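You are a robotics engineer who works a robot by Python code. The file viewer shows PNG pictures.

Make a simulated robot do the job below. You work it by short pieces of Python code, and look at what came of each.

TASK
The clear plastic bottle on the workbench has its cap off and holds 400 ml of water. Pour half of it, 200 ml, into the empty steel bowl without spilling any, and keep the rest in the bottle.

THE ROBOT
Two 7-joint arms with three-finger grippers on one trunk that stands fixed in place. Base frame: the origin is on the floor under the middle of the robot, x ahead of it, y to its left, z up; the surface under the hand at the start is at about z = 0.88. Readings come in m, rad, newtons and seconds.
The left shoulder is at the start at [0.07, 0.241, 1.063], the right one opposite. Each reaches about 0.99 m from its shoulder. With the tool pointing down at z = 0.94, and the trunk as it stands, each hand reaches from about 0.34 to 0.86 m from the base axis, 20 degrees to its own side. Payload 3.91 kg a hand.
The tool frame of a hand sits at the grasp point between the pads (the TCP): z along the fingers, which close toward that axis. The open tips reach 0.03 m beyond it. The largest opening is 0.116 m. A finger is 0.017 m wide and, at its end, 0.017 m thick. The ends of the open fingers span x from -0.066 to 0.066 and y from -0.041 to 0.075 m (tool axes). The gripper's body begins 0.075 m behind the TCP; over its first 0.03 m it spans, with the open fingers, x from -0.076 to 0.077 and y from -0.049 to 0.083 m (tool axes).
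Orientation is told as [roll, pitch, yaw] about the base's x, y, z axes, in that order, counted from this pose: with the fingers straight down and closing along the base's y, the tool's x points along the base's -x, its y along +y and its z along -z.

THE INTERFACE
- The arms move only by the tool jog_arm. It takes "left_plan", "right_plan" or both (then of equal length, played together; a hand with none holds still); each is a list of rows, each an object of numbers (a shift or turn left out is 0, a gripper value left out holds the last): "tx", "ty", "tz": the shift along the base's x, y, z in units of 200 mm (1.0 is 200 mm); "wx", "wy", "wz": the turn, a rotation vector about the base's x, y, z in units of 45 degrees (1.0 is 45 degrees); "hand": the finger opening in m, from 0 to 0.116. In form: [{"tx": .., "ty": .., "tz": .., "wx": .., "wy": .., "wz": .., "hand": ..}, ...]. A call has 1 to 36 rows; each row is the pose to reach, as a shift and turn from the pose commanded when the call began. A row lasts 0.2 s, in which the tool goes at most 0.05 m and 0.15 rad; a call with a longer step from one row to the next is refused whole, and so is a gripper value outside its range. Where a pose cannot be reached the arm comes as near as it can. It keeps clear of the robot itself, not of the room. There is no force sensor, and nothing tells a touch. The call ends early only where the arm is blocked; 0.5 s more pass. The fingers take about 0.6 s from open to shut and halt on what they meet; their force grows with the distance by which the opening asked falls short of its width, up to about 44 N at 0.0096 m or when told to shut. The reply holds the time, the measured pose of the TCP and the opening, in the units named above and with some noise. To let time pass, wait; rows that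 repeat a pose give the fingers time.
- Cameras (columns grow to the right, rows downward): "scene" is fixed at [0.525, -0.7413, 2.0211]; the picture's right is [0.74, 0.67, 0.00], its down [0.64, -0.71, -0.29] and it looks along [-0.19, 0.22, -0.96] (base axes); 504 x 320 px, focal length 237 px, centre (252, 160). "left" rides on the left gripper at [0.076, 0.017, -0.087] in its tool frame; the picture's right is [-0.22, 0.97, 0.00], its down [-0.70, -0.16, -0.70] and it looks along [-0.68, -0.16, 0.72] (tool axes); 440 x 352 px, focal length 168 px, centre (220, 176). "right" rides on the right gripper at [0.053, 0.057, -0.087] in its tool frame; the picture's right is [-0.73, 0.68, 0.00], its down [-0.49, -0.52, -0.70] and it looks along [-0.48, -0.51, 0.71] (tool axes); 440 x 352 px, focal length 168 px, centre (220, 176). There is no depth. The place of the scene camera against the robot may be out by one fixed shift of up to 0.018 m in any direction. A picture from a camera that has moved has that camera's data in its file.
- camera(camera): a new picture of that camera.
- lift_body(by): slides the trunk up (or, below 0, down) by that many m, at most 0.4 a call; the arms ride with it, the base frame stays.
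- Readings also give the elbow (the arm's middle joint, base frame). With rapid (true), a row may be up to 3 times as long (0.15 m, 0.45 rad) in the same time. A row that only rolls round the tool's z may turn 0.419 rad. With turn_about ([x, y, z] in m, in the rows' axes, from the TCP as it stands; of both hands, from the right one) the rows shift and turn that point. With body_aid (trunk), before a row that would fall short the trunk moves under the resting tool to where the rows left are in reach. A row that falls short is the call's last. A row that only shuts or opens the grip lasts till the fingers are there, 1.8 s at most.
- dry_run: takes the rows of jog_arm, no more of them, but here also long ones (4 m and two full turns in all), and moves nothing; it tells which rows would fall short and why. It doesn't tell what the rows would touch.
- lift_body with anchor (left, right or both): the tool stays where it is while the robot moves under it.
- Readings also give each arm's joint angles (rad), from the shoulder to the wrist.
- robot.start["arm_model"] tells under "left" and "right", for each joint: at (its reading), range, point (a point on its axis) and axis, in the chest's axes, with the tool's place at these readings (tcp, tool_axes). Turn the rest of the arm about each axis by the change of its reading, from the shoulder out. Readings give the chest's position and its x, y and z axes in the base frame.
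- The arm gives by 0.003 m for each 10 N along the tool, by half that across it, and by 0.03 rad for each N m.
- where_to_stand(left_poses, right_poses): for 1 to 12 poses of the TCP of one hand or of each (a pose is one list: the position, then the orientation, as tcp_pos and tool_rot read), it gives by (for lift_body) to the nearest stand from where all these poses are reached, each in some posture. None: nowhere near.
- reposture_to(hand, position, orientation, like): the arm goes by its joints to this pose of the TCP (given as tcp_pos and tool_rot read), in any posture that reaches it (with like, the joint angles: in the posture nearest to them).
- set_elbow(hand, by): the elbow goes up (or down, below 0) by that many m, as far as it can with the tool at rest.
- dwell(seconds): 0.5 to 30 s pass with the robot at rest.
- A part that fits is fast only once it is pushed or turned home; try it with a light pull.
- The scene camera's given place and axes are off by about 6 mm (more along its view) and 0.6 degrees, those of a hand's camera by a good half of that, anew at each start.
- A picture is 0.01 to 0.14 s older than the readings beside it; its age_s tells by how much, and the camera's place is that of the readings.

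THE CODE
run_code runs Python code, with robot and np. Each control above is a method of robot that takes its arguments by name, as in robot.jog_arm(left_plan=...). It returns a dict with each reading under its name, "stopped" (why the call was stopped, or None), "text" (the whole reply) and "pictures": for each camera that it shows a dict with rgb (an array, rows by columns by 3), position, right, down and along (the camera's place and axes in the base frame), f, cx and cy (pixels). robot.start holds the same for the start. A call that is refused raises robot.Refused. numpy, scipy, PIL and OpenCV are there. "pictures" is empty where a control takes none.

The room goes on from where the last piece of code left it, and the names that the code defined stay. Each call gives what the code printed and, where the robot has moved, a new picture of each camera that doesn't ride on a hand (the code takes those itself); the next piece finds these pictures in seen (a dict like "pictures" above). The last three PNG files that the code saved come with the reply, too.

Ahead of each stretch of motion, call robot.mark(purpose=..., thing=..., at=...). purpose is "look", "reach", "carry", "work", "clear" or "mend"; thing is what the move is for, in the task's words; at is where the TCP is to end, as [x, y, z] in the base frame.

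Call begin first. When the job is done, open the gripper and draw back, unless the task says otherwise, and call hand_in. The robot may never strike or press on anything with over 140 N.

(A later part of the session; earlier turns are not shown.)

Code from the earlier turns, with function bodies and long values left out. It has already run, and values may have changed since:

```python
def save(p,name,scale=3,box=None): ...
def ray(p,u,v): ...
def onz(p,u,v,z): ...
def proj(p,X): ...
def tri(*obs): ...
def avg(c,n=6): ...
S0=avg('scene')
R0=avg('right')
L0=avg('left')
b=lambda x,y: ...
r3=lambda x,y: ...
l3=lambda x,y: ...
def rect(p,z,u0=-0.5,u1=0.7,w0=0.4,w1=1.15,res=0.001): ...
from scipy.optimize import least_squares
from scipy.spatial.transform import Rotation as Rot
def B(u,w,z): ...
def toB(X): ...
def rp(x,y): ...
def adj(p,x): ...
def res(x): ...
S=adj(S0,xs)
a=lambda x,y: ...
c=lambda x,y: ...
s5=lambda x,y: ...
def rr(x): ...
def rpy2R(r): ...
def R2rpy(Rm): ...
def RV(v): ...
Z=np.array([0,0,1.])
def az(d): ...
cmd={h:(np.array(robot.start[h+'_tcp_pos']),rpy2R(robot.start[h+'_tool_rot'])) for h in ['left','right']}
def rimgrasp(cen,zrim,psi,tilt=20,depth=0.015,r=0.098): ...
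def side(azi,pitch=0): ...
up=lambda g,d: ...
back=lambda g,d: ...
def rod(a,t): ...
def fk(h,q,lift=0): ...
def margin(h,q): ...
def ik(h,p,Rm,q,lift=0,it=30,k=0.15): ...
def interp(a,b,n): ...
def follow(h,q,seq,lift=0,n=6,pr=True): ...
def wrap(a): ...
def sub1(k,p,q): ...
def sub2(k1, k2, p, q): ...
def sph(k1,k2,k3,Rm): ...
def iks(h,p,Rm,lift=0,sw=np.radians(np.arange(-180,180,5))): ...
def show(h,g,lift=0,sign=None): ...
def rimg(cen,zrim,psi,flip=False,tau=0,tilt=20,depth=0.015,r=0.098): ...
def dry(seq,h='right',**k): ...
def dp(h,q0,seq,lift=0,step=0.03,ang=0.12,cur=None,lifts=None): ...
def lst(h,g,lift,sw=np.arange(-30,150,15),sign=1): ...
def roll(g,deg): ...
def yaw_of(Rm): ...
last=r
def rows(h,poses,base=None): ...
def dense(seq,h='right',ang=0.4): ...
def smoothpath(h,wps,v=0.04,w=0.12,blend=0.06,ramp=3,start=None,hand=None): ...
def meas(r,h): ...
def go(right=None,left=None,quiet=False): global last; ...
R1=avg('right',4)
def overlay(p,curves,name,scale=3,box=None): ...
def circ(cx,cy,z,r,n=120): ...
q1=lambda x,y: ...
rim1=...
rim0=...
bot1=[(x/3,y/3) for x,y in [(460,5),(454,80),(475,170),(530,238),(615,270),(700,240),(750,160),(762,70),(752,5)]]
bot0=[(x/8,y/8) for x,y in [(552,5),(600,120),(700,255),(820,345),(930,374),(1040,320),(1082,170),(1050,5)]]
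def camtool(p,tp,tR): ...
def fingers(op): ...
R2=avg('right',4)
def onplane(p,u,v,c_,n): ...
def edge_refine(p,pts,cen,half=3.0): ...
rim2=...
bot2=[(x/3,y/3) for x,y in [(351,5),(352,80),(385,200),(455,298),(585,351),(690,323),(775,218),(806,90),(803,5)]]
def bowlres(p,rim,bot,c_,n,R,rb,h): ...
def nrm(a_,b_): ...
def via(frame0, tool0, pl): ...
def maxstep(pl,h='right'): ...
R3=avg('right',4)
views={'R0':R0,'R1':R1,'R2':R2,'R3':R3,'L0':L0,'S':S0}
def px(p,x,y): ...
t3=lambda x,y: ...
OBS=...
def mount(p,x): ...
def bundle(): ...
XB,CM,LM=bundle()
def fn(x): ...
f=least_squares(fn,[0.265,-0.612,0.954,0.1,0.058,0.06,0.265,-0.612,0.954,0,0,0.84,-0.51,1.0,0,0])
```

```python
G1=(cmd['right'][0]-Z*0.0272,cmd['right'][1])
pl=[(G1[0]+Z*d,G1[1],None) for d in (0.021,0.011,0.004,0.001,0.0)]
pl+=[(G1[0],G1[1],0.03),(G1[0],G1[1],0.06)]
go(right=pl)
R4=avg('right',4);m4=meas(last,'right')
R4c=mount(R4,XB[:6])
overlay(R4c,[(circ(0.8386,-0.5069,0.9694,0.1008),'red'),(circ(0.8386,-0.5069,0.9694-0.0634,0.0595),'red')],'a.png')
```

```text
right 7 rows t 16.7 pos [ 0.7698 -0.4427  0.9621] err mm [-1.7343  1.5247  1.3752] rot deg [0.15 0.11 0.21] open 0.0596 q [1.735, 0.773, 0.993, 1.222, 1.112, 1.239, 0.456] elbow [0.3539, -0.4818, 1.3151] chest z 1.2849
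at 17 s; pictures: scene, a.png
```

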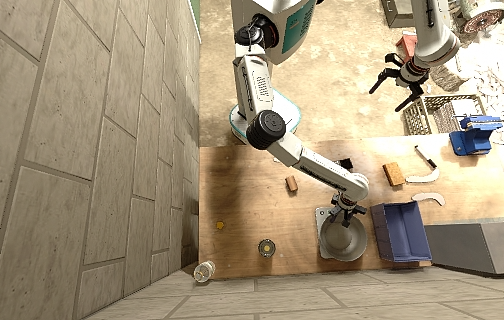

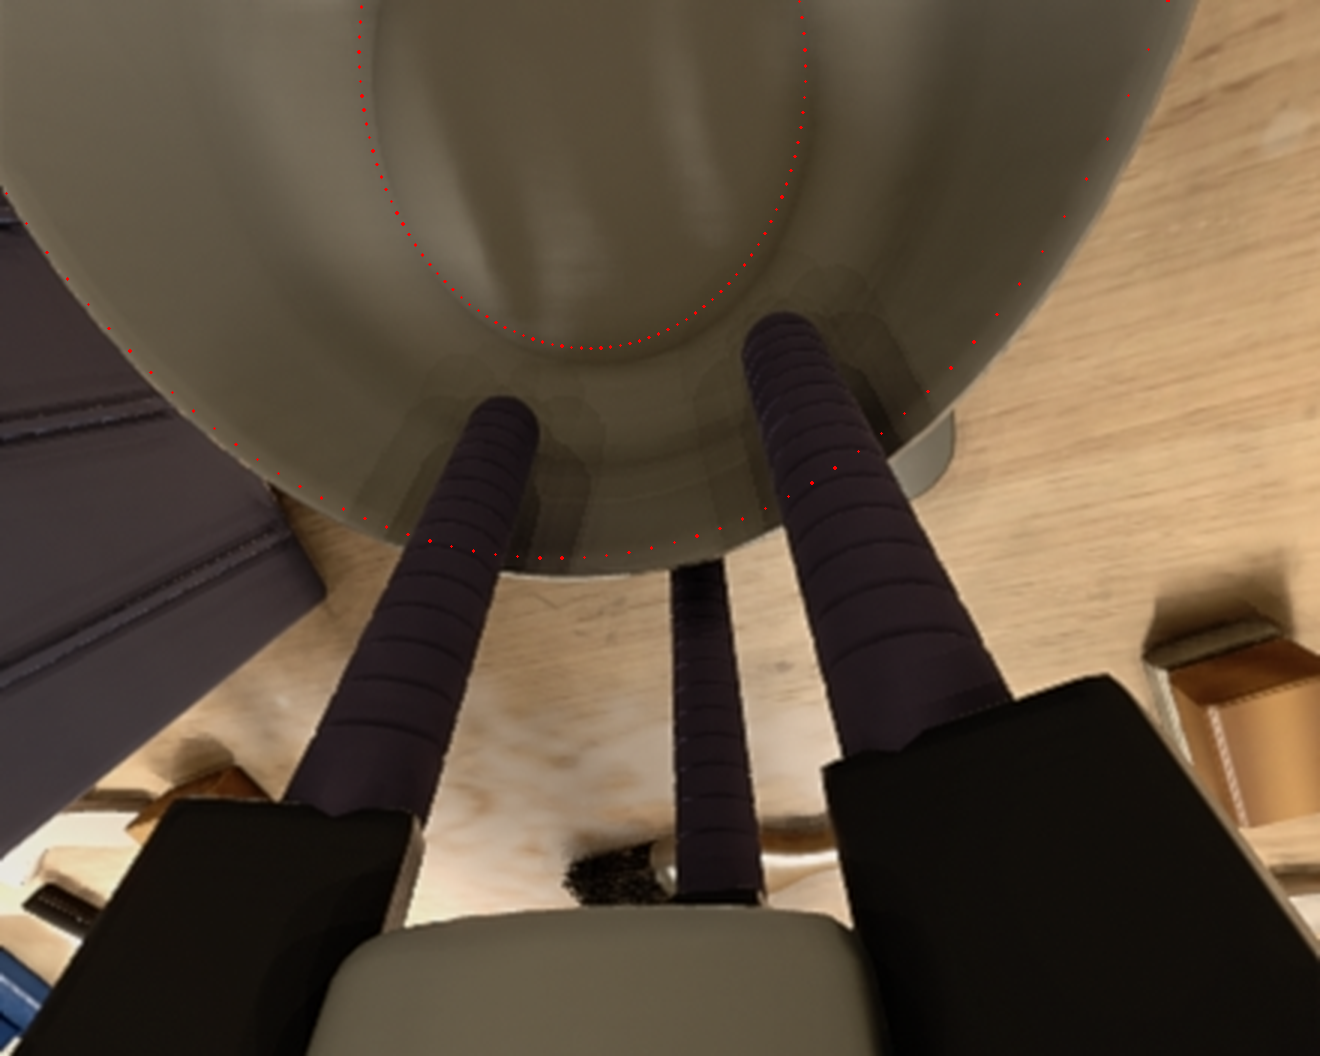

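```python
rim4=[(x/3,y/3) for x,y in [(3,186),(100,322),(200,425),(300,500),(390,545),(580,576),(750,541),(900,455),(1030,310),(1120,165),(1195,5)]]
bot4=[(x/3,y/3) for x,y in [(374,5),(375,100),(410,215),(480,312),(610,362),(700,335),(785,235),(820,100),(818,5)]]
f=least_squares(lambda x:bowlres(R4c,rim4,bot4,x,Z,0.1008,0.0595,0.0634),[0.84,-0.51,0.97]);print('bowl',f.x,toB(f.x),np.std(f.fun))
bowlS=f.x.copy()
def botmodel(c_,prof): return np.concatenate([circ(c_[0],c_[1],0.884+h,r_,40) for h,r_ in prof])
bt=B(-0.354,1.047,0)
overlay(CM['R0'],[(botmodel(bt,[(0.003,0.028),(0.06,0.032),(0.14,0.032),(0.19,0.014),(0.21,0.012)]),'red')],'a.png',10,(85,155,160,235))
# left view search
TL=camtool(L0,*[np.array(robot.start['left_tcp_pos']),rpy2R(robot.start['left_tool_rot'])])
def camat(T,g):
    q=dict(T);q['position']=g[0]+g[1]@T['position']
    for k in ['right','down','along']: q[k]=g[1]@T[k]
    return q
disp=B(0.231,0.842,0.902)
def capsule(g): return [(g[0]+g[1][:,2]*z,r_) for z,r_ in [(0.02,0.075),(-0.03,0.075),(-0.09,0.095),(-0.15,0.06),(-0.225,0.07),(-0.27,0.065)]]
Rq=side(-42,0);gq=(B(0.085,0.965,1.05),Rq)
obst=capsule(gq)+[(B(0.05,0.70,1.1),0.06),(B(0.0,0.6,1.15),0.06)]
shL=np.array([0.07,0.24,1.284])
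def lpose(x): return B(*x[:3]),side(x[3],x[4])@rod(Z,np.radians(x[5]))
def lcost(x,pr=False):
    g=lpose(x);cm=camat(TL,g);uv=proj(cm,disp);d=cm['position']-disp;D=np.linalg.norm(d);el=d[2]/D
    cl=min(np.linalg.norm(p-q)-r1-r2 for p,r1 in capsule(g) for q,r2 in obst)
    zmin=min(p[2]-r1 for p,r1 in capsule(g));wr=np.linalg.norm(g[0]-g[1][:,2]*0.225-shL)
    tipw=toB(g[0]+g[1][:,2]*0.03)[1];ang=Rot.from_matrix(g[1]@cmd['left'][1].T).magnitude()
    h_=lambda v:max(0,v)**2
    cst=D/el**0.7*10+0.15*ang+2e3*(h_(0.04-cl)+h_(0.94-zmin)+h_(wr-0.71)+h_(tipw-0.79))+2e-3*(h_(abs(uv[0]-228)-25)+h_(abs(uv[1]-125)-40))+50*h_(toB(cm['position'])[1]-0.76)
    if pr: print(x.round(3),'uv',uv.round(0),'D %.3f el %.0f cl %.3f zmin %.3f wr %.3f ang %.0f'%(D,np.degrees(np.arcsin(el)),cl,zmin,wr,np.degrees(ang)),toB(cm['position']))
    return cst
from scipy.optimize import minimize
LP=[]
for rl in [-100,-50,0,50]:
    f=minimize(lambda y:lcost(y*[1,1,1,300,300,300]),np.array([0.3,0.75,1.02,-45/300,28/300,rl/300]),method='Nelder-Mead',options=dict(maxiter=2000,initial_simplex=np.array([0.3,0.75,1.02,-45/300,28/300,rl/300])+np.r_[np.zeros((1,6)),0.03*np.eye(6)]))
    x=f.x*[1,1,1,300,300,300];LP.append(x);print(round(lcost(x,True),3))
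```

```text
bowl [ 0.8337 -0.5054  0.9709] [0.2322 0.9469 0.9709] 0.0009509871058246341
[  0.264   0.765   1.023 -48.448  30.283   7.236] uv [254. 134.] D 0.255 el 62 cl 0.038 zmin 0.938 wr 0.709 ang 132 [0.2411 0.7237 1.1279]
3.141
[  0.266   0.748   1.027 -45.344  42.503  34.524] uv [254.  85.] D 0.254 el 60 cl 0.040 zmin 0.938 wr 0.712 ang 108 [0.2116 0.7181 1.123 ]
3.1
[  0.266   0.748   1.027 -45.455  42.382  35.542] uv [254.  85.] D 0.254 el 60 cl 0.040 zmin 0.938 wr 0.712 ang 107 [0.2105 0.7176 1.1223]
3.1
[  0.266   0.748   1.027 -45.46   42.372  35.58 ] uv [254.  85.] D 0.254 el 60 cl 0.040 zmin 0.938 wr 0.712 ang 107 [0.2105 0.7175 1.1223]
3.1
at 17 s; pictures: a.png
```

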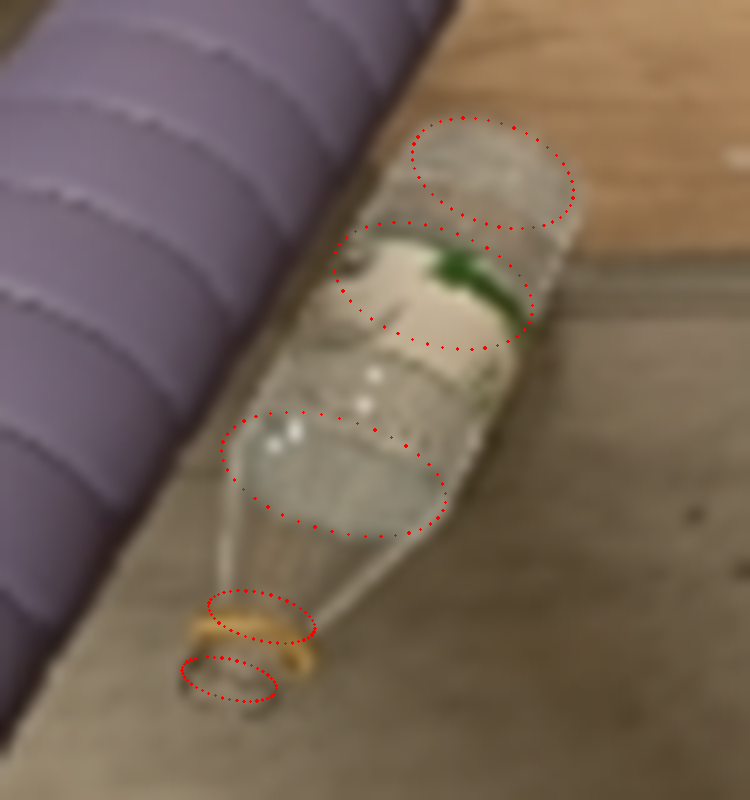

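```python
Rq=side(-30,0);gq=(B(0.09,0.985,1.05),Rq)
obst=capsule(gq)+[(B(0.0,0.68,1.1),0.06),(B(-0.03,0.58,1.15),0.06)]
def lcost(x,pr=False):
    g=lpose(x);cm=camat(TL,g);uv=proj(cm,disp);d=cm['position']-disp;D=np.linalg.norm(d);el=d[2]/D
    cl=min(np.linalg.norm(p-q)-r1-r2 for p,r1 in capsule(g) for q,r2 in obst)
    zmin=min(p[2]-r1 for p,r1 in capsule(g));wr=np.linalg.norm(g[0]-g[1][:,2]*0.225-shL)
    tipw=toB(g[0]+g[1][:,2]*0.03)[1];ang=Rot.from_matrix(g[1]@cmd['left'][1].T).magnitude()
    h_=lambda v:max(0,v)**2
    cst=D/el**0.7*10+0.1*ang+2e3*(h_(0.045-cl)+h_(0.915-zmin)+h_(wr-0.725)+h_(tipw-0.79))+2e-3*(h_(abs(uv[0]-228)-15)+h_(abs(uv[1]-135)-25))+50*h_(toB(cm['position'])[1]-0.76)
    if pr: print(x.round(3),'uv',uv.round(0),'D %.3f el %.0f cl %.3f zmin %.3f wr %.3f ang %.0f'%(D,np.degrees(np.arcsin(el)),cl,zmin,wr,np.degrees(ang)),toB(cm['position']))
    return cst
x0=np.array([0.27,0.75,1.02,-45/300,35/300,20/300])
f=minimize(lambda y:lcost(y*[1,1,1,300,300,300]),x0,method='Nelder-Mead',options=dict(maxiter=3000,initial_simplex=x0+np.r_[np.zeros((1,6)),0.03*np.eye(6)]))
xl=f.x*[1,1,1,300,300,300];lcost(xl,True);GL=lpose(xl)
def fpts(g,op=0.116): return fingers(op)@g[1].T+g[0]
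print('left fingers',toB(fpts(GL)).min(0),toB(fpts(GL)).max(0))
bt=B(-0.352,1.048,0)
Rb=side(-48,6)
def botgrasp(bt): return (bt+Z*(0.884+0.084)-Rb[:,1]*0.014-Rb[:,2]*0.004,Rb)
GB=botgrasp(bt);fb=az(-48)
preB=(GB[0]-fb*0.115+Z*0.04,Rb)
mid=interp(back(G1,0.07),preB,20)[10]
plR=smoothpath('right',[back(G1,0.085),(B(-0.09,0.82,1.085),mid[1]),preB],v=0.042,w=0.13,blend=0.08)
plR=[(p,Rm,0.06 if i<5 else 0.116) for i,(p,Rm,_) in enumerate(plR)]
print(len(plR),maxstep(plR),dry(plR))
plL=smoothpath('left',[GL],v=0.035,w=0.105)
print(len(plL),maxstep(plL,'left'),dry(plL,'left'))
for i,g in enumerate(plR): print(i,toB(g[0]),toB(fpts(g,g[2])).min(0)[2].round(3),toB(fpts(g,g[2])).max(0)[1].round(3))
```

```text
[  0.245   0.767   1.001 -42.219  38.942  15.113] uv [244. 115.] D 0.229 el 64 cl 0.052 zmin 0.913 wr 0.727 ang 129 [0.2089 0.7429 1.1071]
left fingers [0.1689 0.6755 0.9424] [0.2996 0.8316 1.1014]
19 (np.float64(0.0409), 0.085) every row is in reach
24 (np.float64(0.0203), 0.104) left hand would fall short: row 20, 21, 22, 23, 24 (row 20: the arm would meet the robot's body; short by 0.011 m and 0.052 rad; the last pose is in reach with the trunk moved by -0.3 m; with body_aid the robot looks for a place f
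0 [0.2314 0.857  0.9673] 0.925 0.891
1 [0.2314 0.8473 0.9914] 0.949 0.882
2 [0.2293 0.8327 1.0276] 0.985 0.867
3 [0.1954 0.827  1.0446] 1.0 0.863
4 [0.1549 0.826  1.0504] 1.004 0.863
5 [0.1144 0.825  1.0561] 0.993 0.877
6 [0.0739 0.824  1.0618] 0.996 0.876
7 [0.0334 0.823  1.0675] 0.999 0.876
8 [-0.0071  0.822   1.0733] 1.003 0.875
9 [-0.0476  0.821   1.079 ] 1.007 0.874
10 [-0.0881  0.8224  1.0825] 1.01 0.874
11 [-0.1255  0.8361  1.0738] 1.0 0.887
12 [-0.1613  0.8524  1.0624] 0.989 0.901
13 [-0.197   0.8687  1.0511] 0.978 0.916
14 [-0.2328  0.8849  1.0398] 0.968 0.93
15 [-0.2686  0.9012  1.0284] 0.958 0.944
16 [-0.3028  0.9167  1.0176] 0.948 0.957
17 [-0.3256  0.9271  1.0104] 0.942 0.965
18 [-0.3318  0.9299  1.0084] 0.94 0.968
at 17 s; pictures: scene
```

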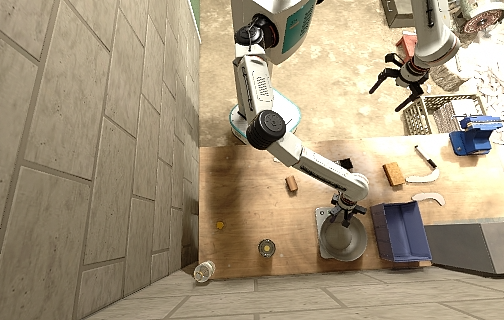

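```python
plR=smoothpath('right',[back(G1,0.095),(B(-0.09,0.82,1.085),mid[1]),preB],v=0.036,w=0.13,blend=0.08)
plR=[(p,Rm,0.06 if i<5 else 0.116) for i,(p,Rm,_) in enumerate(plR)]
def dry2(right,left):
    n=max(len(right),len(left));pad=lambda p:list(p)+[p[-1]]*(n-len(p))
    return robot.dry_run(right_plan=rows('right',pad(right)),left_plan=rows('left',pad(left)))['text']
print(len(plR),dry2(plR,plL))
lst('left',GL,0.22,np.arange(-120,60,20),None)
```

```text
22 left hand would fall short: row 20, 21, 22, 23, 24 (row 20: the arm would meet the robot's body; short by 0.01 m and 0.052 rad; the last pose is in reach with the trunk moved by -0.3 m; with body_aid the robot looks for a place from which the rows are in reach)
     -120 [ 1.16 -0.36  1.84  0.79 -2.3  -0.88 -2.64] m 0.05 [0.38 0.08 1.16]
     -120 [ 1.16 -0.36  1.84  0.79  0.37  0.88  0.04] m 0.05 [0.38 0.08 1.16]
     -100 [ 1.31 -0.34  1.56  0.79 -2.12 -0.78 -2.52] m 0.06 [0.4  0.09 1.19]
     -100 [ 1.31 -0.34  1.56  0.79  0.61  0.78  0.22] m 0.06 [0.4  0.09 1.19]
     -80 [ 1.45 -0.36  1.29  0.79 -1.94 -0.66 -2.42] m 0.04 [0.4  0.08 1.23]
     -80 [ 1.45 -0.36  1.29  0.79  0.86  0.66  0.39] m 0.04 [0.4  0.08 1.23]
at 17 s; pictures: scene
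```

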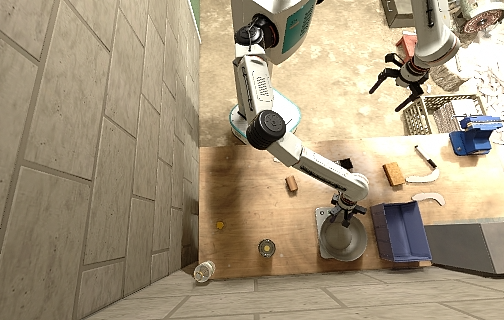

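```python
robot.mark(purpose='reach',thing='clear plastic bottle',at=[float(x) for x in GB[0]])
go(right=plR)
R5=mount(avg('right',4),XB[:6]);m5=meas(last,'right')
prof=[(0.003,0.028),(0.06,0.032),(0.142,0.032),(0.192,0.014),(0.212,0.012)]
overlay(R5,[(botmodel(bt,prof),'red'),(np.array([B(u,1.094,0.884) for u in np.arange(-0.4,0,0.005)]),'lime')],'a.png')
S1=avg('scene',8);save(S1,'b.png',14,(305,198,385,272))
print(dry(plL,'left'))
```

```text
right 22 rows t 21.5 pos [ 0.4242 -0.8904  1.0102] err mm [1.2615 1.7637 1.7819] rot deg [ 0.14 -0.06  0.06] open 0.1158 q [2.578, 2.433, 0.78, 1.606, -0.375, 0.38, 1.072] elbow [-0.0532, -0.4999, 1.0451] chest z 1.2821
left hand would fall short: row 20, 21, 22, 23, 24 (row 20: the arm would meet the robot's body; short by 0.011 m and 0.052 rad; another posture of the arm reaches the last pose; with body_aid the robot looks for a place from whic
at 21 s; pictures: scene, a.png, b.png
```

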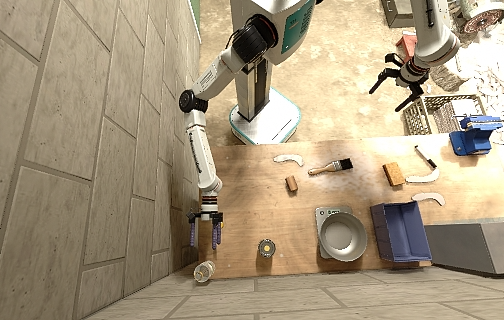

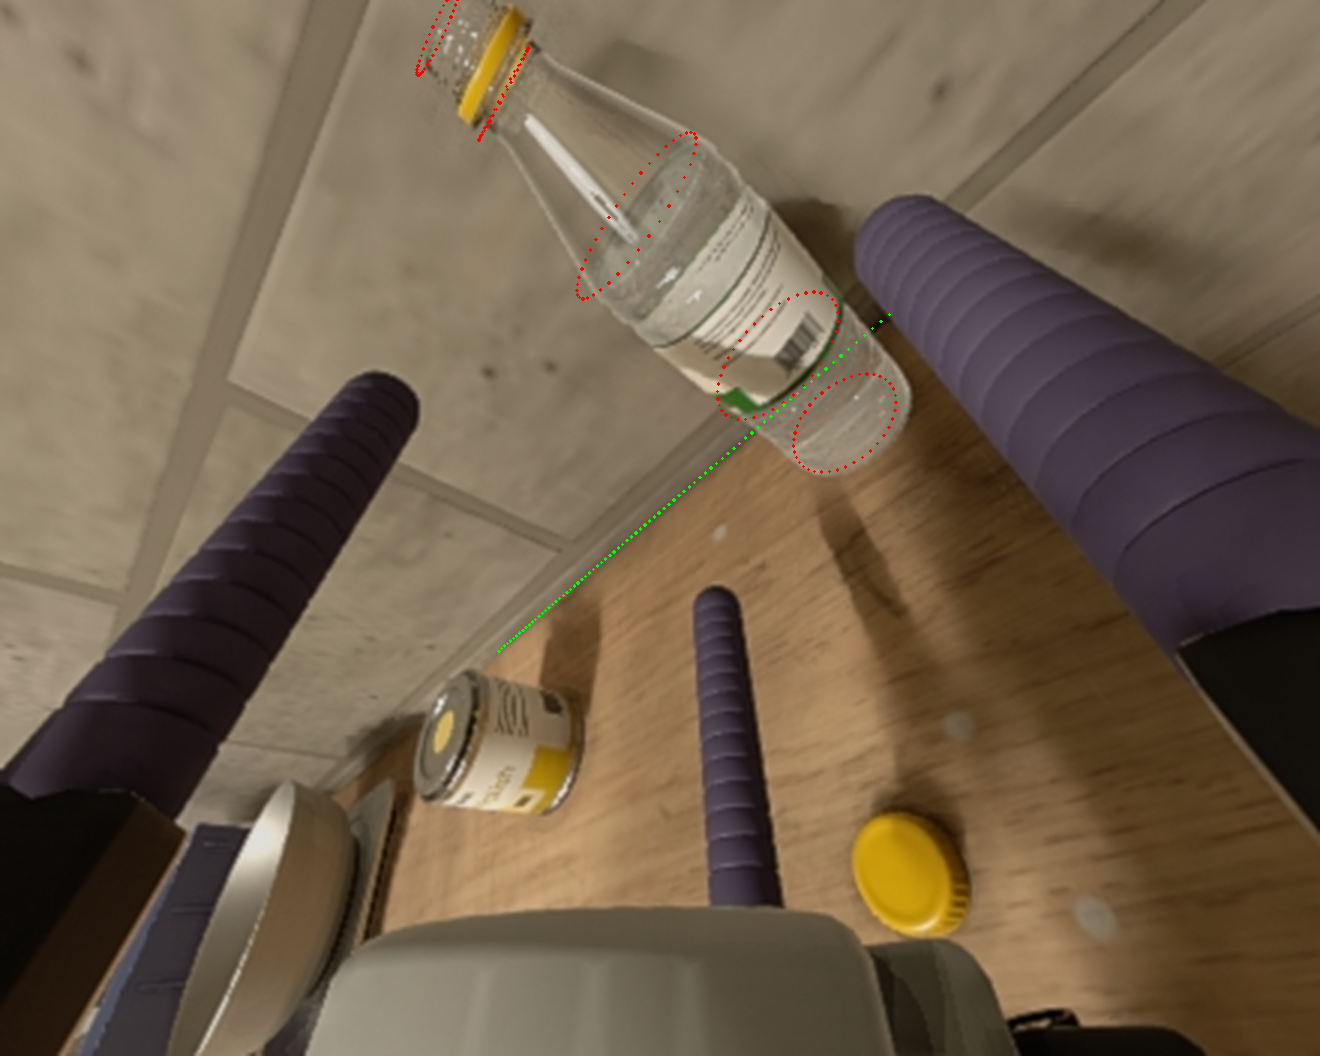

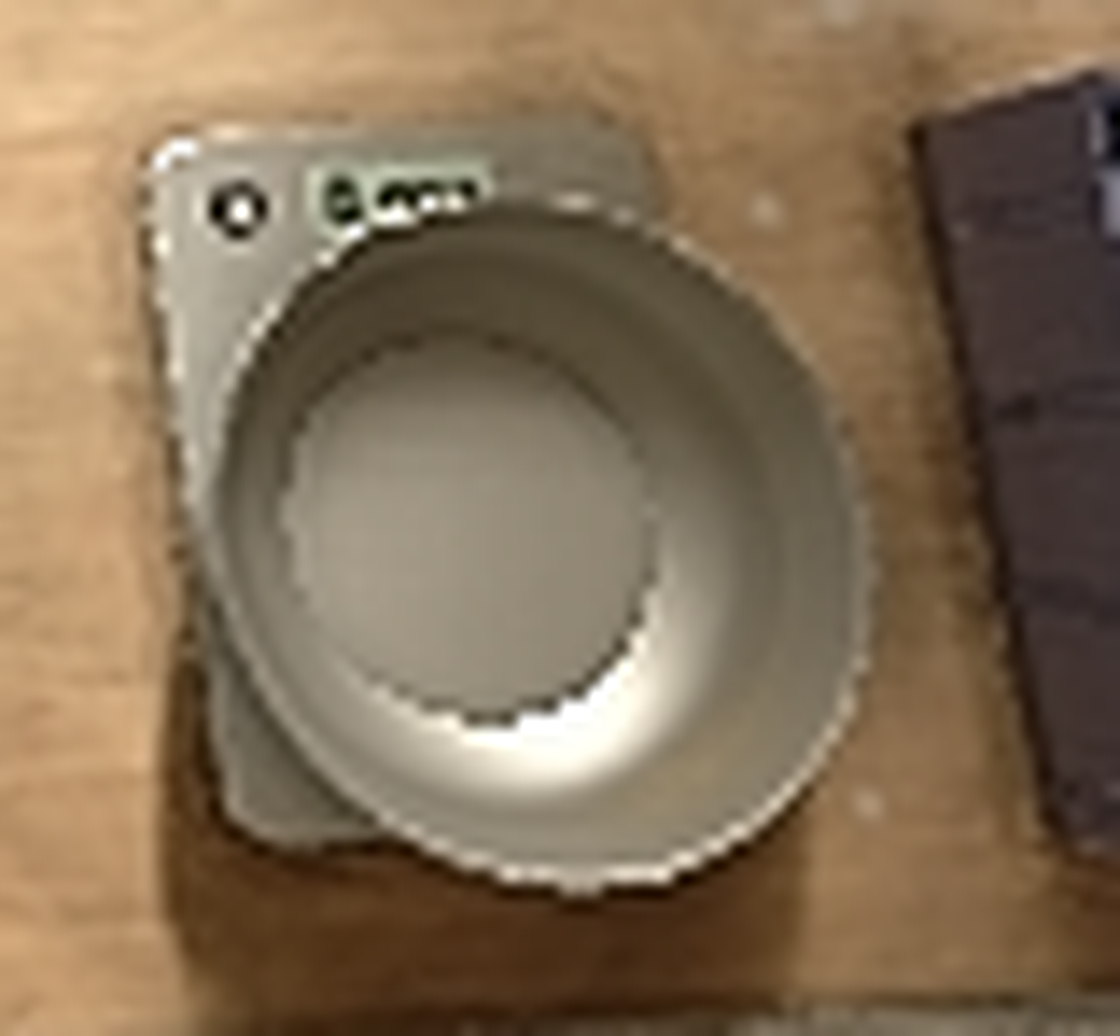

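```python
save(R5,'a.png',7,(130,0,330,170))
w5=[tri((R5,488/3,372/3),(CM['R0'],*b(695,765)[1:])),tri((R5,549/3,367/3),(CM['R0'],*b(743,820)[1:])),tri((R5,488/3,372/3),(CM['R0'],*b(743,820)[1:])),tri((R5,549/3,367/3),(CM['R0'],*b(695,765)[1:]))]
for X,e in w5: print(toB(X),e)
print('spot1',toB(tri((R5,719/3,533/3),(CM['R0'],*b(740,408)[1:]))[0]),toB(onz(R5,719/3,533/3,0.884)),toB(LM['spot1']))
print('cap',toB(tri((R5,900/3,872/3),(CM['S'],*s5(198,575)[1:]))[0]))
```

```text
[-0.2513  1.0747  1.0263] [np.float64(0.004036092281347085), np.float64(0.00403609228134692)]
[-0.2526  1.127   1.0007] [np.float64(0.006446549661962917), np.float64(0.0064465496619628485)]
[-0.2406  1.099   1.026 ] [np.float64(0.0007033290932705993), np.float64(0.0007033290932706423)]
[-0.2629  1.0992  1.0031] [np.float64(0.0008894324924981045), np.float64(0.000889432492498194)]
spot1 [-0.2622  1.0439  0.8834] [-0.263   1.0415  0.884 ] [-0.2621  1.0445  0.8844]
cap [-0.2993  0.8677  0.8922]
at 21 s; pictures: a.png
```

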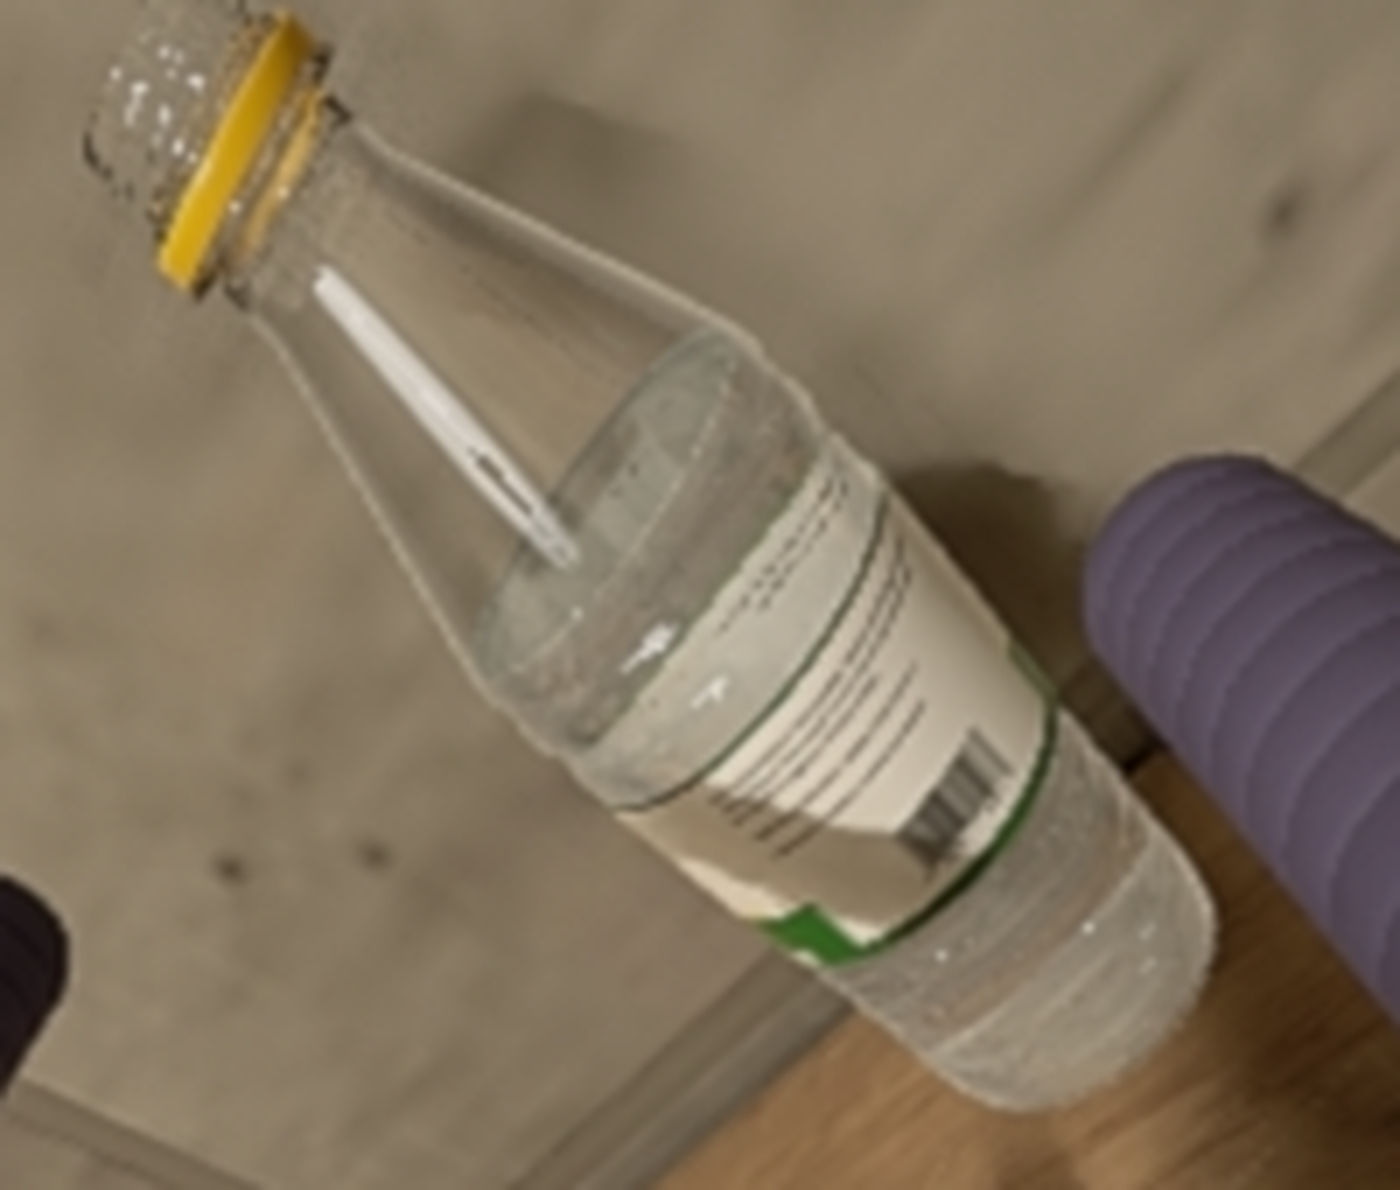

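```python
z7=lambda x,y:(R5,130+x/7,y/7)
z10=lambda x,y:(CM['R0'],85+x/10,155+y/10)
def axd(o_,c_):
    o,d=ray(*o_);t=(c_[:2]-o[:2])@d[:2]/(d[:2]@d[:2]);X=o+d*t
    return np.linalg.norm(X[:2]-c_[:2]),X[2]-0.884
sil=[z7(885,480),z7(960,580),z7(1055,700),z7(1190,875),z7(615,812),z7(700,882),z7(800,958),z7(950,1070),
     z10(585,215),z10(535,315),z10(490,415),z10(335,270),z10(285,360),z10(385,180)]
ring=[tri(z7(237,152),(CM['R0'],*b(252,900)[1:]))];print(ring,toB(ring[0][0]))
f=least_squares(lambda x:[axd(o,x)[0]-x[2] for o in sil],[bt[0],bt[1],0.032]);print(f.x,toB(f.x),(f.fun*1000).round(1))
btf=np.array([f.x[0],f.x[1],0]);RB=f.x[2]
for q in [(800,390),(745,330),(600,255),(400,155),(350,120),(300,20),(85,150),(165,275),(240,305),(280,350),(380,520),(490,705),(550,760)]: print(q,np.round(axd(z7(*q),btf),4))
overlay(R5,[(botmodel(btf,[(0.003,0.028),(0.06,RB),(0.136,RB),(0.192,0.014),(0.211,0.012)]),'red')],'a.png',6,(130,0,330,170))
```

```text
[(array([ 0.4921, -0.9946,  1.082 ]), [np.float64(4.004025558682793e-05), np.float64(4.0040255587088856e-05)])] [-0.3553  1.0512  1.082 ]
[ 0.4923 -0.9939  0.0318] [-0.3547  1.0509  0.0318] [ 1.2  0.5  0.2 -0.9  0.9  1.1  0.3 -1.4  0.6 -0.8 -0.5 -0.4 -1.1  0.4]
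(800, 390) [0.0318 0.125 ]
(745, 330) [0.0313 0.1363]
(600, 255) [0.0237 0.157 ]
(400, 155) [0.014  0.1827]
(350, 120) [0.0125 0.1892]
(300, 20) [0.016  0.1984]
(85, 150) [0.0114 0.2115]
(165, 275) [0.016  0.1987]
(240, 305) [0.0125 0.19  ]
(280, 350) [0.0133 0.1836]
(380, 520) [0.0215 0.1621]
(490, 705) [0.032  0.1343]
(550, 760) [0.0328 0.121 ]
at 21 s; pictures: a.png
```

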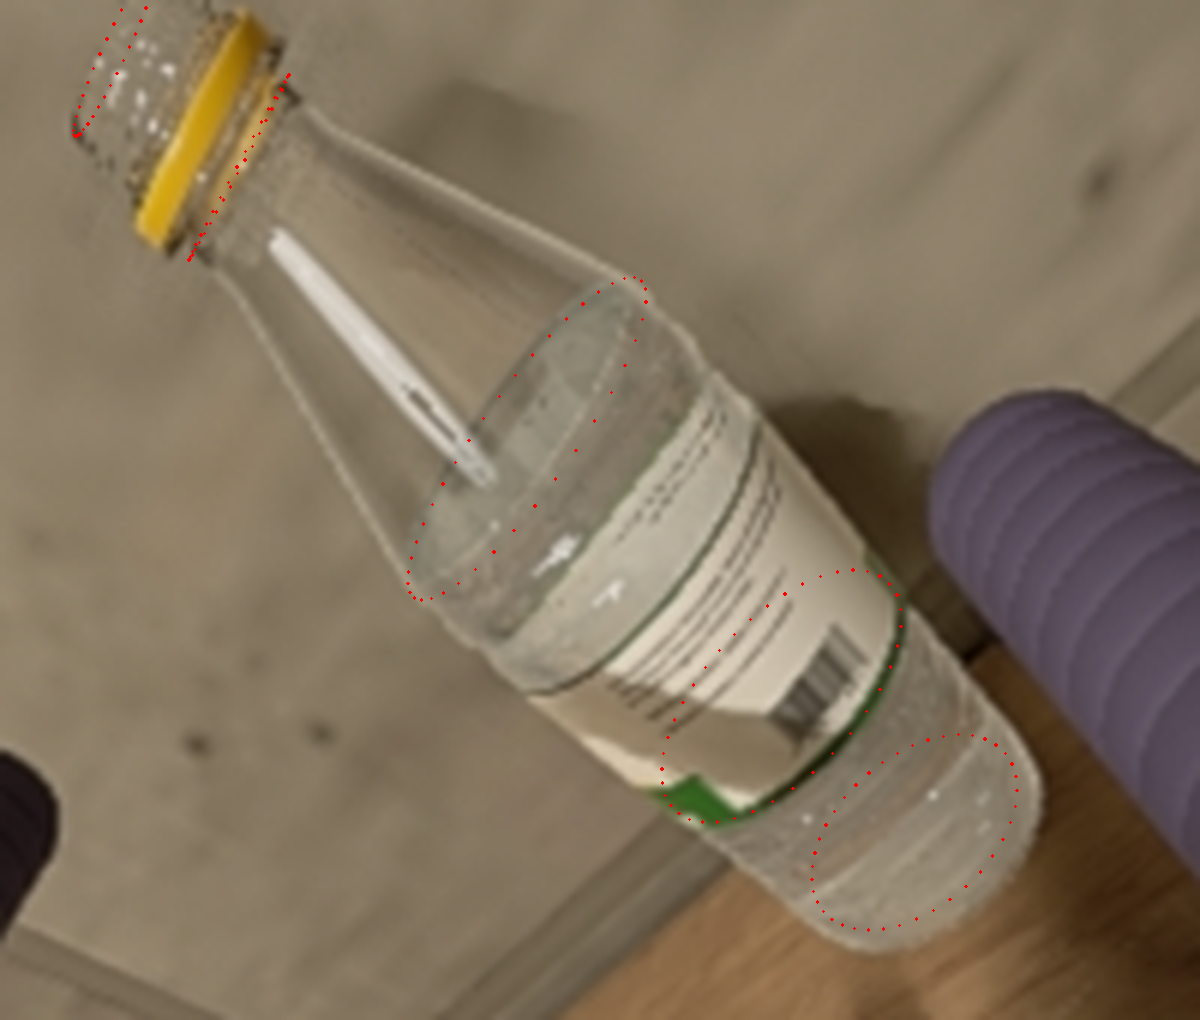

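```python
OFF=np.array([0.0005,0.0018,0.0015])
Rb=side(-47.5,8);fb=az(-47.5)
GB=(btf+Z*(0.884+0.081)-Rb[:,1]*0.0138-Rb[:,2]*0.004-OFF,Rb)
print('tips',toB(fpts((GB[0]+OFF,Rb))).max(0),toB(fpts((GB[0]+OFF,Rb))).min(0))
pl=smoothpath('right',[(GB[0]-fb*0.065+Z*0.024,Rb),GB],v=0.022,blend=0.04,ramp=2.5)
print(len(pl),dry(pl))
Rq=side(-30,0)
seq=[GB,(GB[0]-fb*0.02+Z*0.06,Rb),(B(-0.1,0.88,1.09),side(-40,4)),(B(0.08,0.95,1.06),Rq),(B(0.08,0.97,1.05),RV(-Rq[:,2]*np.radians(95))@Rq)]
print(dry(dense(seq,ang=0.15)[0]))
```

```text
tips [-0.2957  1.0868  1.0407] [-0.4166  0.9705  0.8971]
8 every row is in reach
every row is in reach
at 21 s; pictures: scene
```

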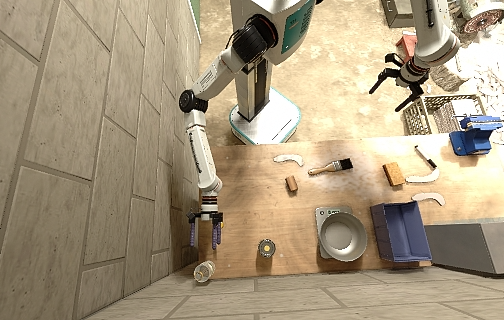

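```python
robot.mark(purpose='reach',thing='clear plastic bottle',at=[float(x) for x in GB[0]])
go(right=pl)
R6=mount(avg('right',4),XB[:6]);m6=meas(last,'right')
prof=[(0.003,0.028),(0.06,RB),(0.136,RB),(0.192,0.014),(0.211,0.012)]
overlay(R6,[(botmodel(btf,prof),'red')],'a.png')
print('bottle in tool',m6[1].T@(btf+Z*m6[0][2]-m6[0]))
```

```text
right 8 rows t 24.4 pos [ 0.4999 -0.9825  0.9638] err mm [ 0.6106  0.9705 -0.2567] rot deg [ 0.04 -0.2   0.01] open 0.1158 q [2.93, 2.107, 0.305, 1.009, -0.979, 0.23, 1.988] elbow [0.0606, -0.5621, 1.0998] chest z 1.2828
bottle in tool [0.0005 0.0133 0.0032]
at 24 s; pictures: scene, a.png
```

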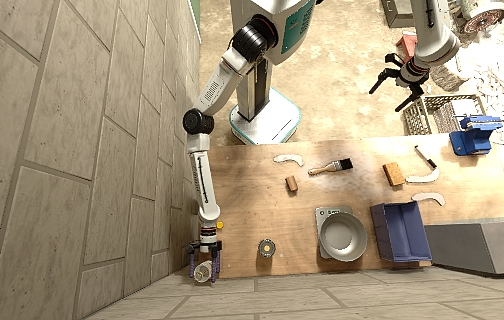

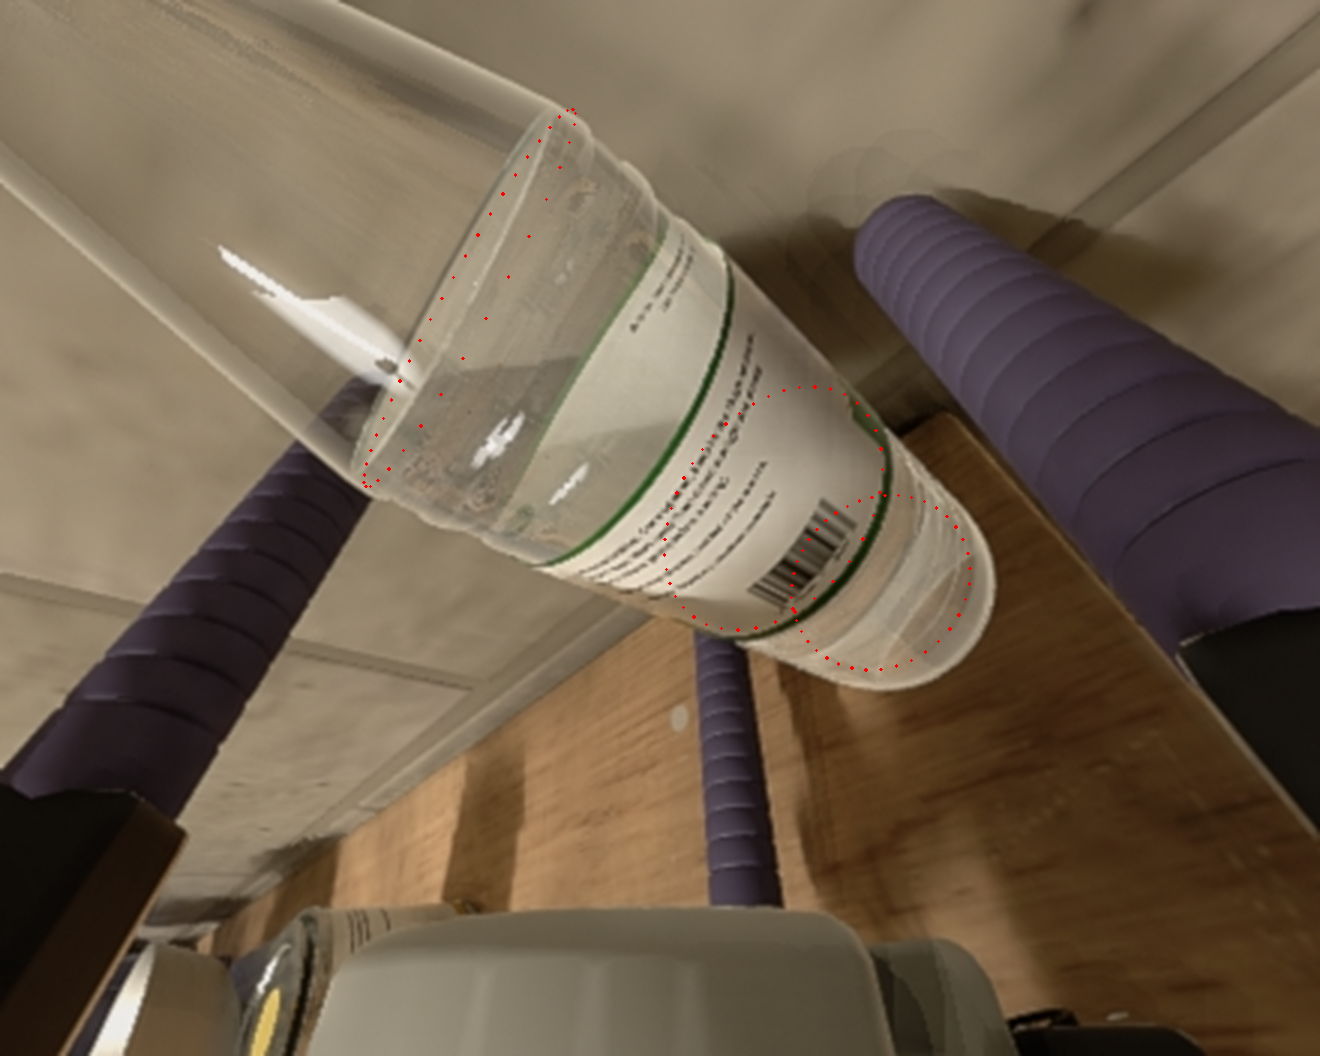

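```python
go(right=[(GB[0],GB[1],0.099),(GB[0],GB[1],0.084),(GB[0],GB[1],0.084)])
R7=mount(avg('right',4),XB[:6]);m7=meas(last,'right')
overlay(R7,[(botmodel(btf,prof),'red')],'a.png')
```

```text
right 3 rows t 25.8 pos [ 0.5001 -0.9826  0.9639] err mm [ 0.8106  0.8705 -0.1567] rot deg [ 0.15  0.11 -0.09] open 0.087 q [2.929, 2.101, 0.298, 1.009, -0.969, 0.234, 1.984] elbow [0.0611, -0.5647, 1.1031] chest z 1.2828
at 26 s; pictures: scene, a.png
```

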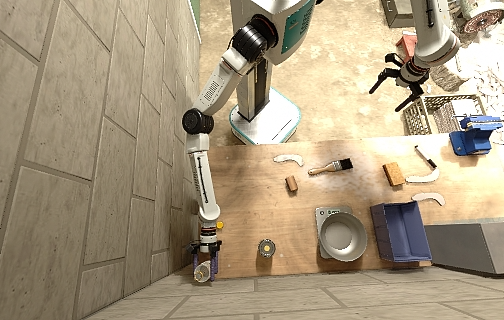

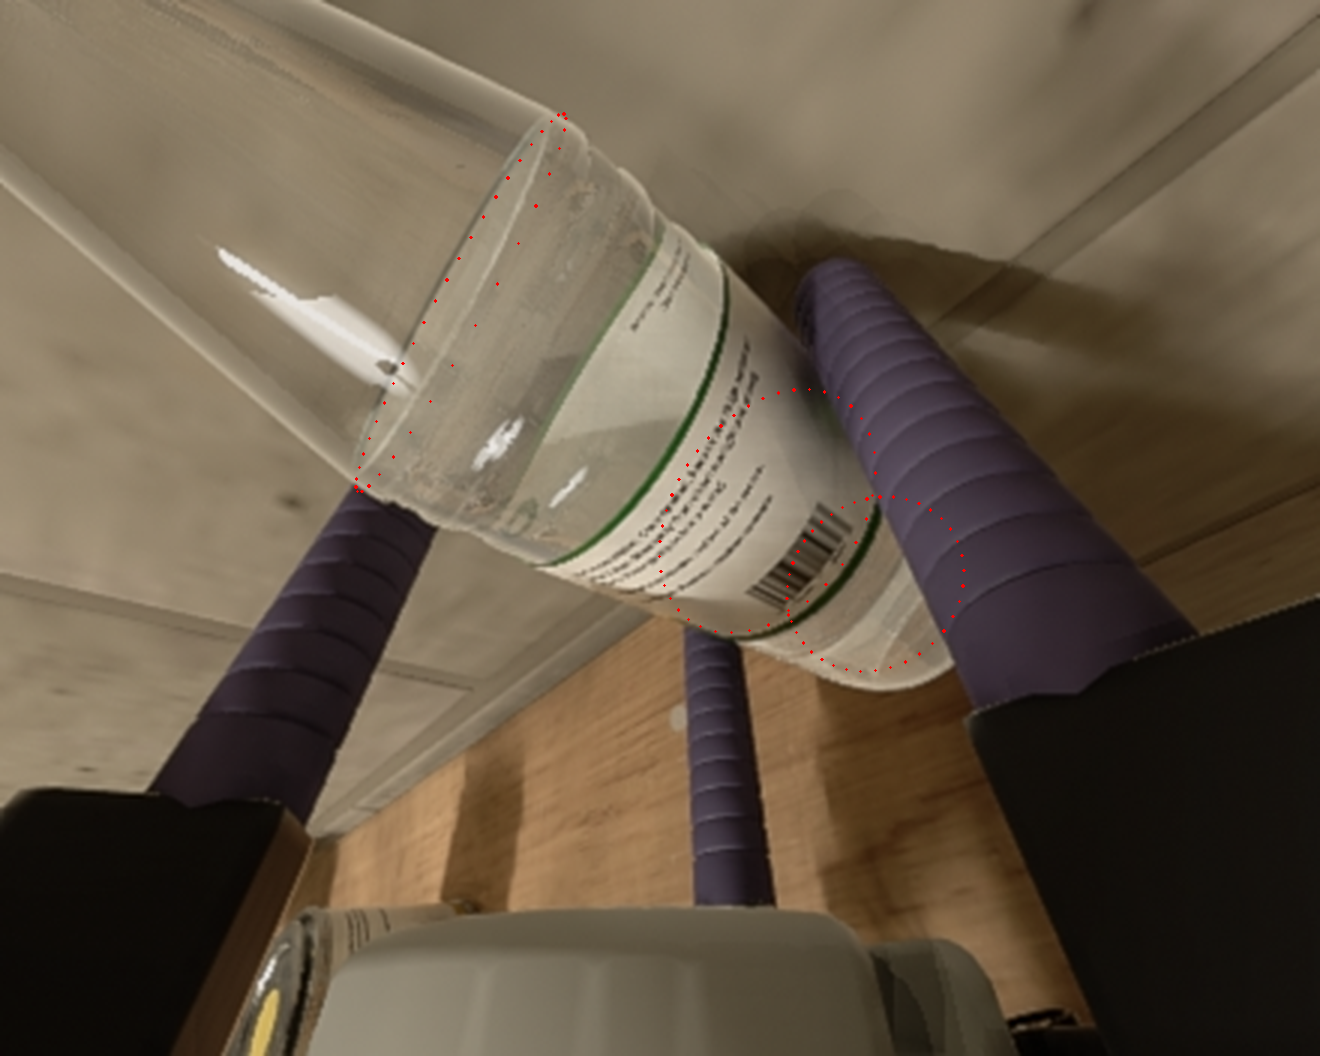

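```python
hs=np.arange(0.0015,0.211,0.0005)
rin=np.interp(hs,[0,0.004,0.012,0.135,0.185,0.19,0.211],[0.022,0.027,0.0311,0.0311,0.0122,0.011,0.0108])
def vol(theta,head=0.0):
    t=np.radians(theta);x=(( hs-0.211)*np.cos(t)-head)/np.sin(t)+0.0108  # water where radial coord toward the lip > x
    c_=np.clip(x/rin,-1,1);return (rin**2*(np.arccos(c_)-c_*np.sqrt(1-c_**2))).sum()*0.0005*1e6
print('upright to .138',(np.pi*rin[hs<0.138]**2).sum()*0.0005*1e6,'full',(np.pi*rin**2).sum()*0.0005*1e6)
print([(t,round(vol(t))) for t in range(68,93,2)])
for i in (17,18,19): print(i,toB(plL[i][0]),max((x[1][1],x[0]) for x in iks('left',plL[i][0],plL[i][1],0.22)))
for uu in [0.28,0.31,0.34]:
  for azi in [-45,-60,-75]:
    for w_ in [0.76]:
        g=lpose([uu,w_,1.02,azi,38,0]);o=iks('left',g[0],g[1],0.22)
        print(uu,azi,'wr %.3f'%np.linalg.norm(g[0]-g[1][:,2]*0.225-shL),max([round(x[1][1],2) for x in o if x[1][1]<1.5] or [None]),dry(interp(cmd['left'],g,12),'left')[:130])
```

```text
upright to .138 408.60921504226053 full 488.693087813169
[(68, 461), (70, 452), (72, 441), (74, 427), (76, 408), (78, 382), (80, 348), (82, 307), (84, 263), (86, 218), (88, 173), (90, 130), (92, 90)]
17 [0.2784 0.6944 1.0555] (np.float64(-0.05644513388265837), np.float64(-95.0))
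18 [0.2713 0.7097 1.044 ] (np.float64(-0.1012902005514631), np.float64(-95.0))
19 [0.2643 0.7249 1.0325] (np.float64(-0.15227115537672176), np.float64(-95.0))
0.28 -45 wr 0.717 -0.24 left hand would fall short: row 11, 12 (row 11: the arm would meet the robot's body; short by 0.009 m and 0.052 rad; another postu
0.28 -60 wr 0.728 -0.23 every row is in reach
0.28 -75 wr 0.752 -0.31 every row is in reach
0.31 -45 wr 0.720 -0.21 left hand would fall short: row 12 (row 12: the arm would meet the robot's body; short by 0.025 m and 0.157 rad; another posture o
0.31 -60 wr 0.733 -0.21 every row is in reach
0.31 -75 wr 0.759 -0.34 every row is in reach
0.34 -45 wr 0.724 -0.19 left hand would fall short: row 12 (row 12: joint 2, 7 at its end (1 is at the shoulder); short by 0.008 m and 0.052 rad; another 
0.34 -60 wr 0.739 -0.2 every row is in reach
0.34 -75 wr 0.767 None every row is in reach
at 26 s; pictures: scene
```

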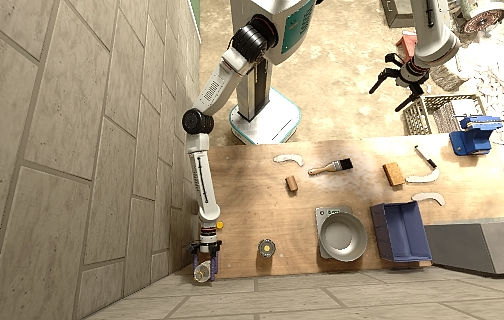

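```python
cands=[]
for azi in [-50,-56,-62,-68]:
  for rl in [-15,0,15,35]:
    mk=lambda y:np.array([y[0],y[1],y[2],azi,y[3]*300,rl])
    x0=np.array([0.27,0.75,1.02,38/300])
    f=minimize(lambda y:lcost(mk(y)),x0,method='Nelder-Mead',options=dict(maxiter=500,initial_simplex=x0+np.r_[np.zeros((1,4)),0.02*np.eye(4)]))
    cands.append((f.fun,mk(f.x)))
for c_,x in sorted(cands,key=lambda t:t[0])[:10]:
    lcost(x,True);print('    ',round(c_,2),dry(smoothpath('left',[lpose(x)],v=0.035,w=0.12),'left')[:110])
```

```text
[  0.254   0.767   1.001 -50.     37.873  15.   ] uv [243. 115.] D 0.230 el 63 cl 0.058 zmin 0.913 wr 0.727 ang 122 [0.2223 0.7363 1.1065]
     2.73 left hand would fall short: row 20, 21 (row 20: joint 2, 7 at its end (1 is at the shoulder); short by 0.017 m
[  0.241   0.767   1.001 -50.     38.246   0.   ] uv [228. 122.] D 0.232 el 65 cl 0.047 zmin 0.913 wr 0.727 ang 135 [0.227  0.7427 1.1119]
     2.74 left hand would fall short: row 20, 21, 22, 23 (row 20: the arm would meet the robot's body; short by 0.008 m 
[  0.238   0.767   1.001 -50.     38.401 -15.   ] uv [220. 123.] D 0.232 el 65 cl 0.045 zmin 0.913 wr 0.727 ang 148 [0.2432 0.7456 1.1131]
     2.76 left hand would fall short: row 22, 23, 24, 25 (row 22: joint 2, 7 at its end (1 is at the shoulder); short by
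[  0.248   0.767   1.001 -50.     38.292  35.   ] uv [244. 110.] D 0.228 el 58 cl 0.052 zmin 0.913 wr 0.727 ang 105 [0.1962 0.7255 1.0945]
     2.76 every row is in reach
[  0.24    0.767   1.    -56.     36.341   0.   ] uv [222. 127.] D 0.233 el 63 cl 0.045 zmin 0.913 wr 0.727 ang 130 [0.2294 0.7374 1.1106]
     2.76 left hand would fall short: row 21, 22 (row 21: joint 2, 7 at its end (1 is at the shoulder); short by 0.007 m
[  0.238   0.765   1.    -56.     37.18  -15.   ] uv [214. 124.] D 0.233 el 64 cl 0.044 zmin 0.913 wr 0.727 ang 143 [0.2464 0.7423 1.1124]
     2.77 left hand would fall short: row 23, 24 (row 23: joint 2, 7 at its end (1 is at the shoulder); short by 0.015 m
[  0.25    0.767   1.    -56.     35.866  15.   ] uv [236. 122.] D 0.232 el 61 cl 0.053 zmin 0.914 wr 0.727 ang 118 [0.2225 0.7291 1.1051]
     2.77 every row is in reach
[  0.253   0.766   1.    -56.     36.125  35.   ] uv [244. 113.] D 0.230 el 56 cl 0.055 zmin 0.914 wr 0.727 ang 101 [0.2066 0.7163 1.0926]
     2.81 every row is in reach
[  0.239   0.763   1.    -62.     35.013   0.   ] uv [215. 129.] D 0.236 el 62 cl 0.045 zmin 0.913 wr 0.727 ang 126 [0.2319 0.73   1.1097]
     2.81 every row is in reach
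[  0.244   0.765   0.999 -62.     32.629 -15.   ] uv [212. 131.] D 0.235 el 62 cl 0.047 zmin 0.914 wr 0.727 ang 139 [0.257  0.7349 1.1093]
     2.82 every row is in reach
at 26 s; pictures: scene
```

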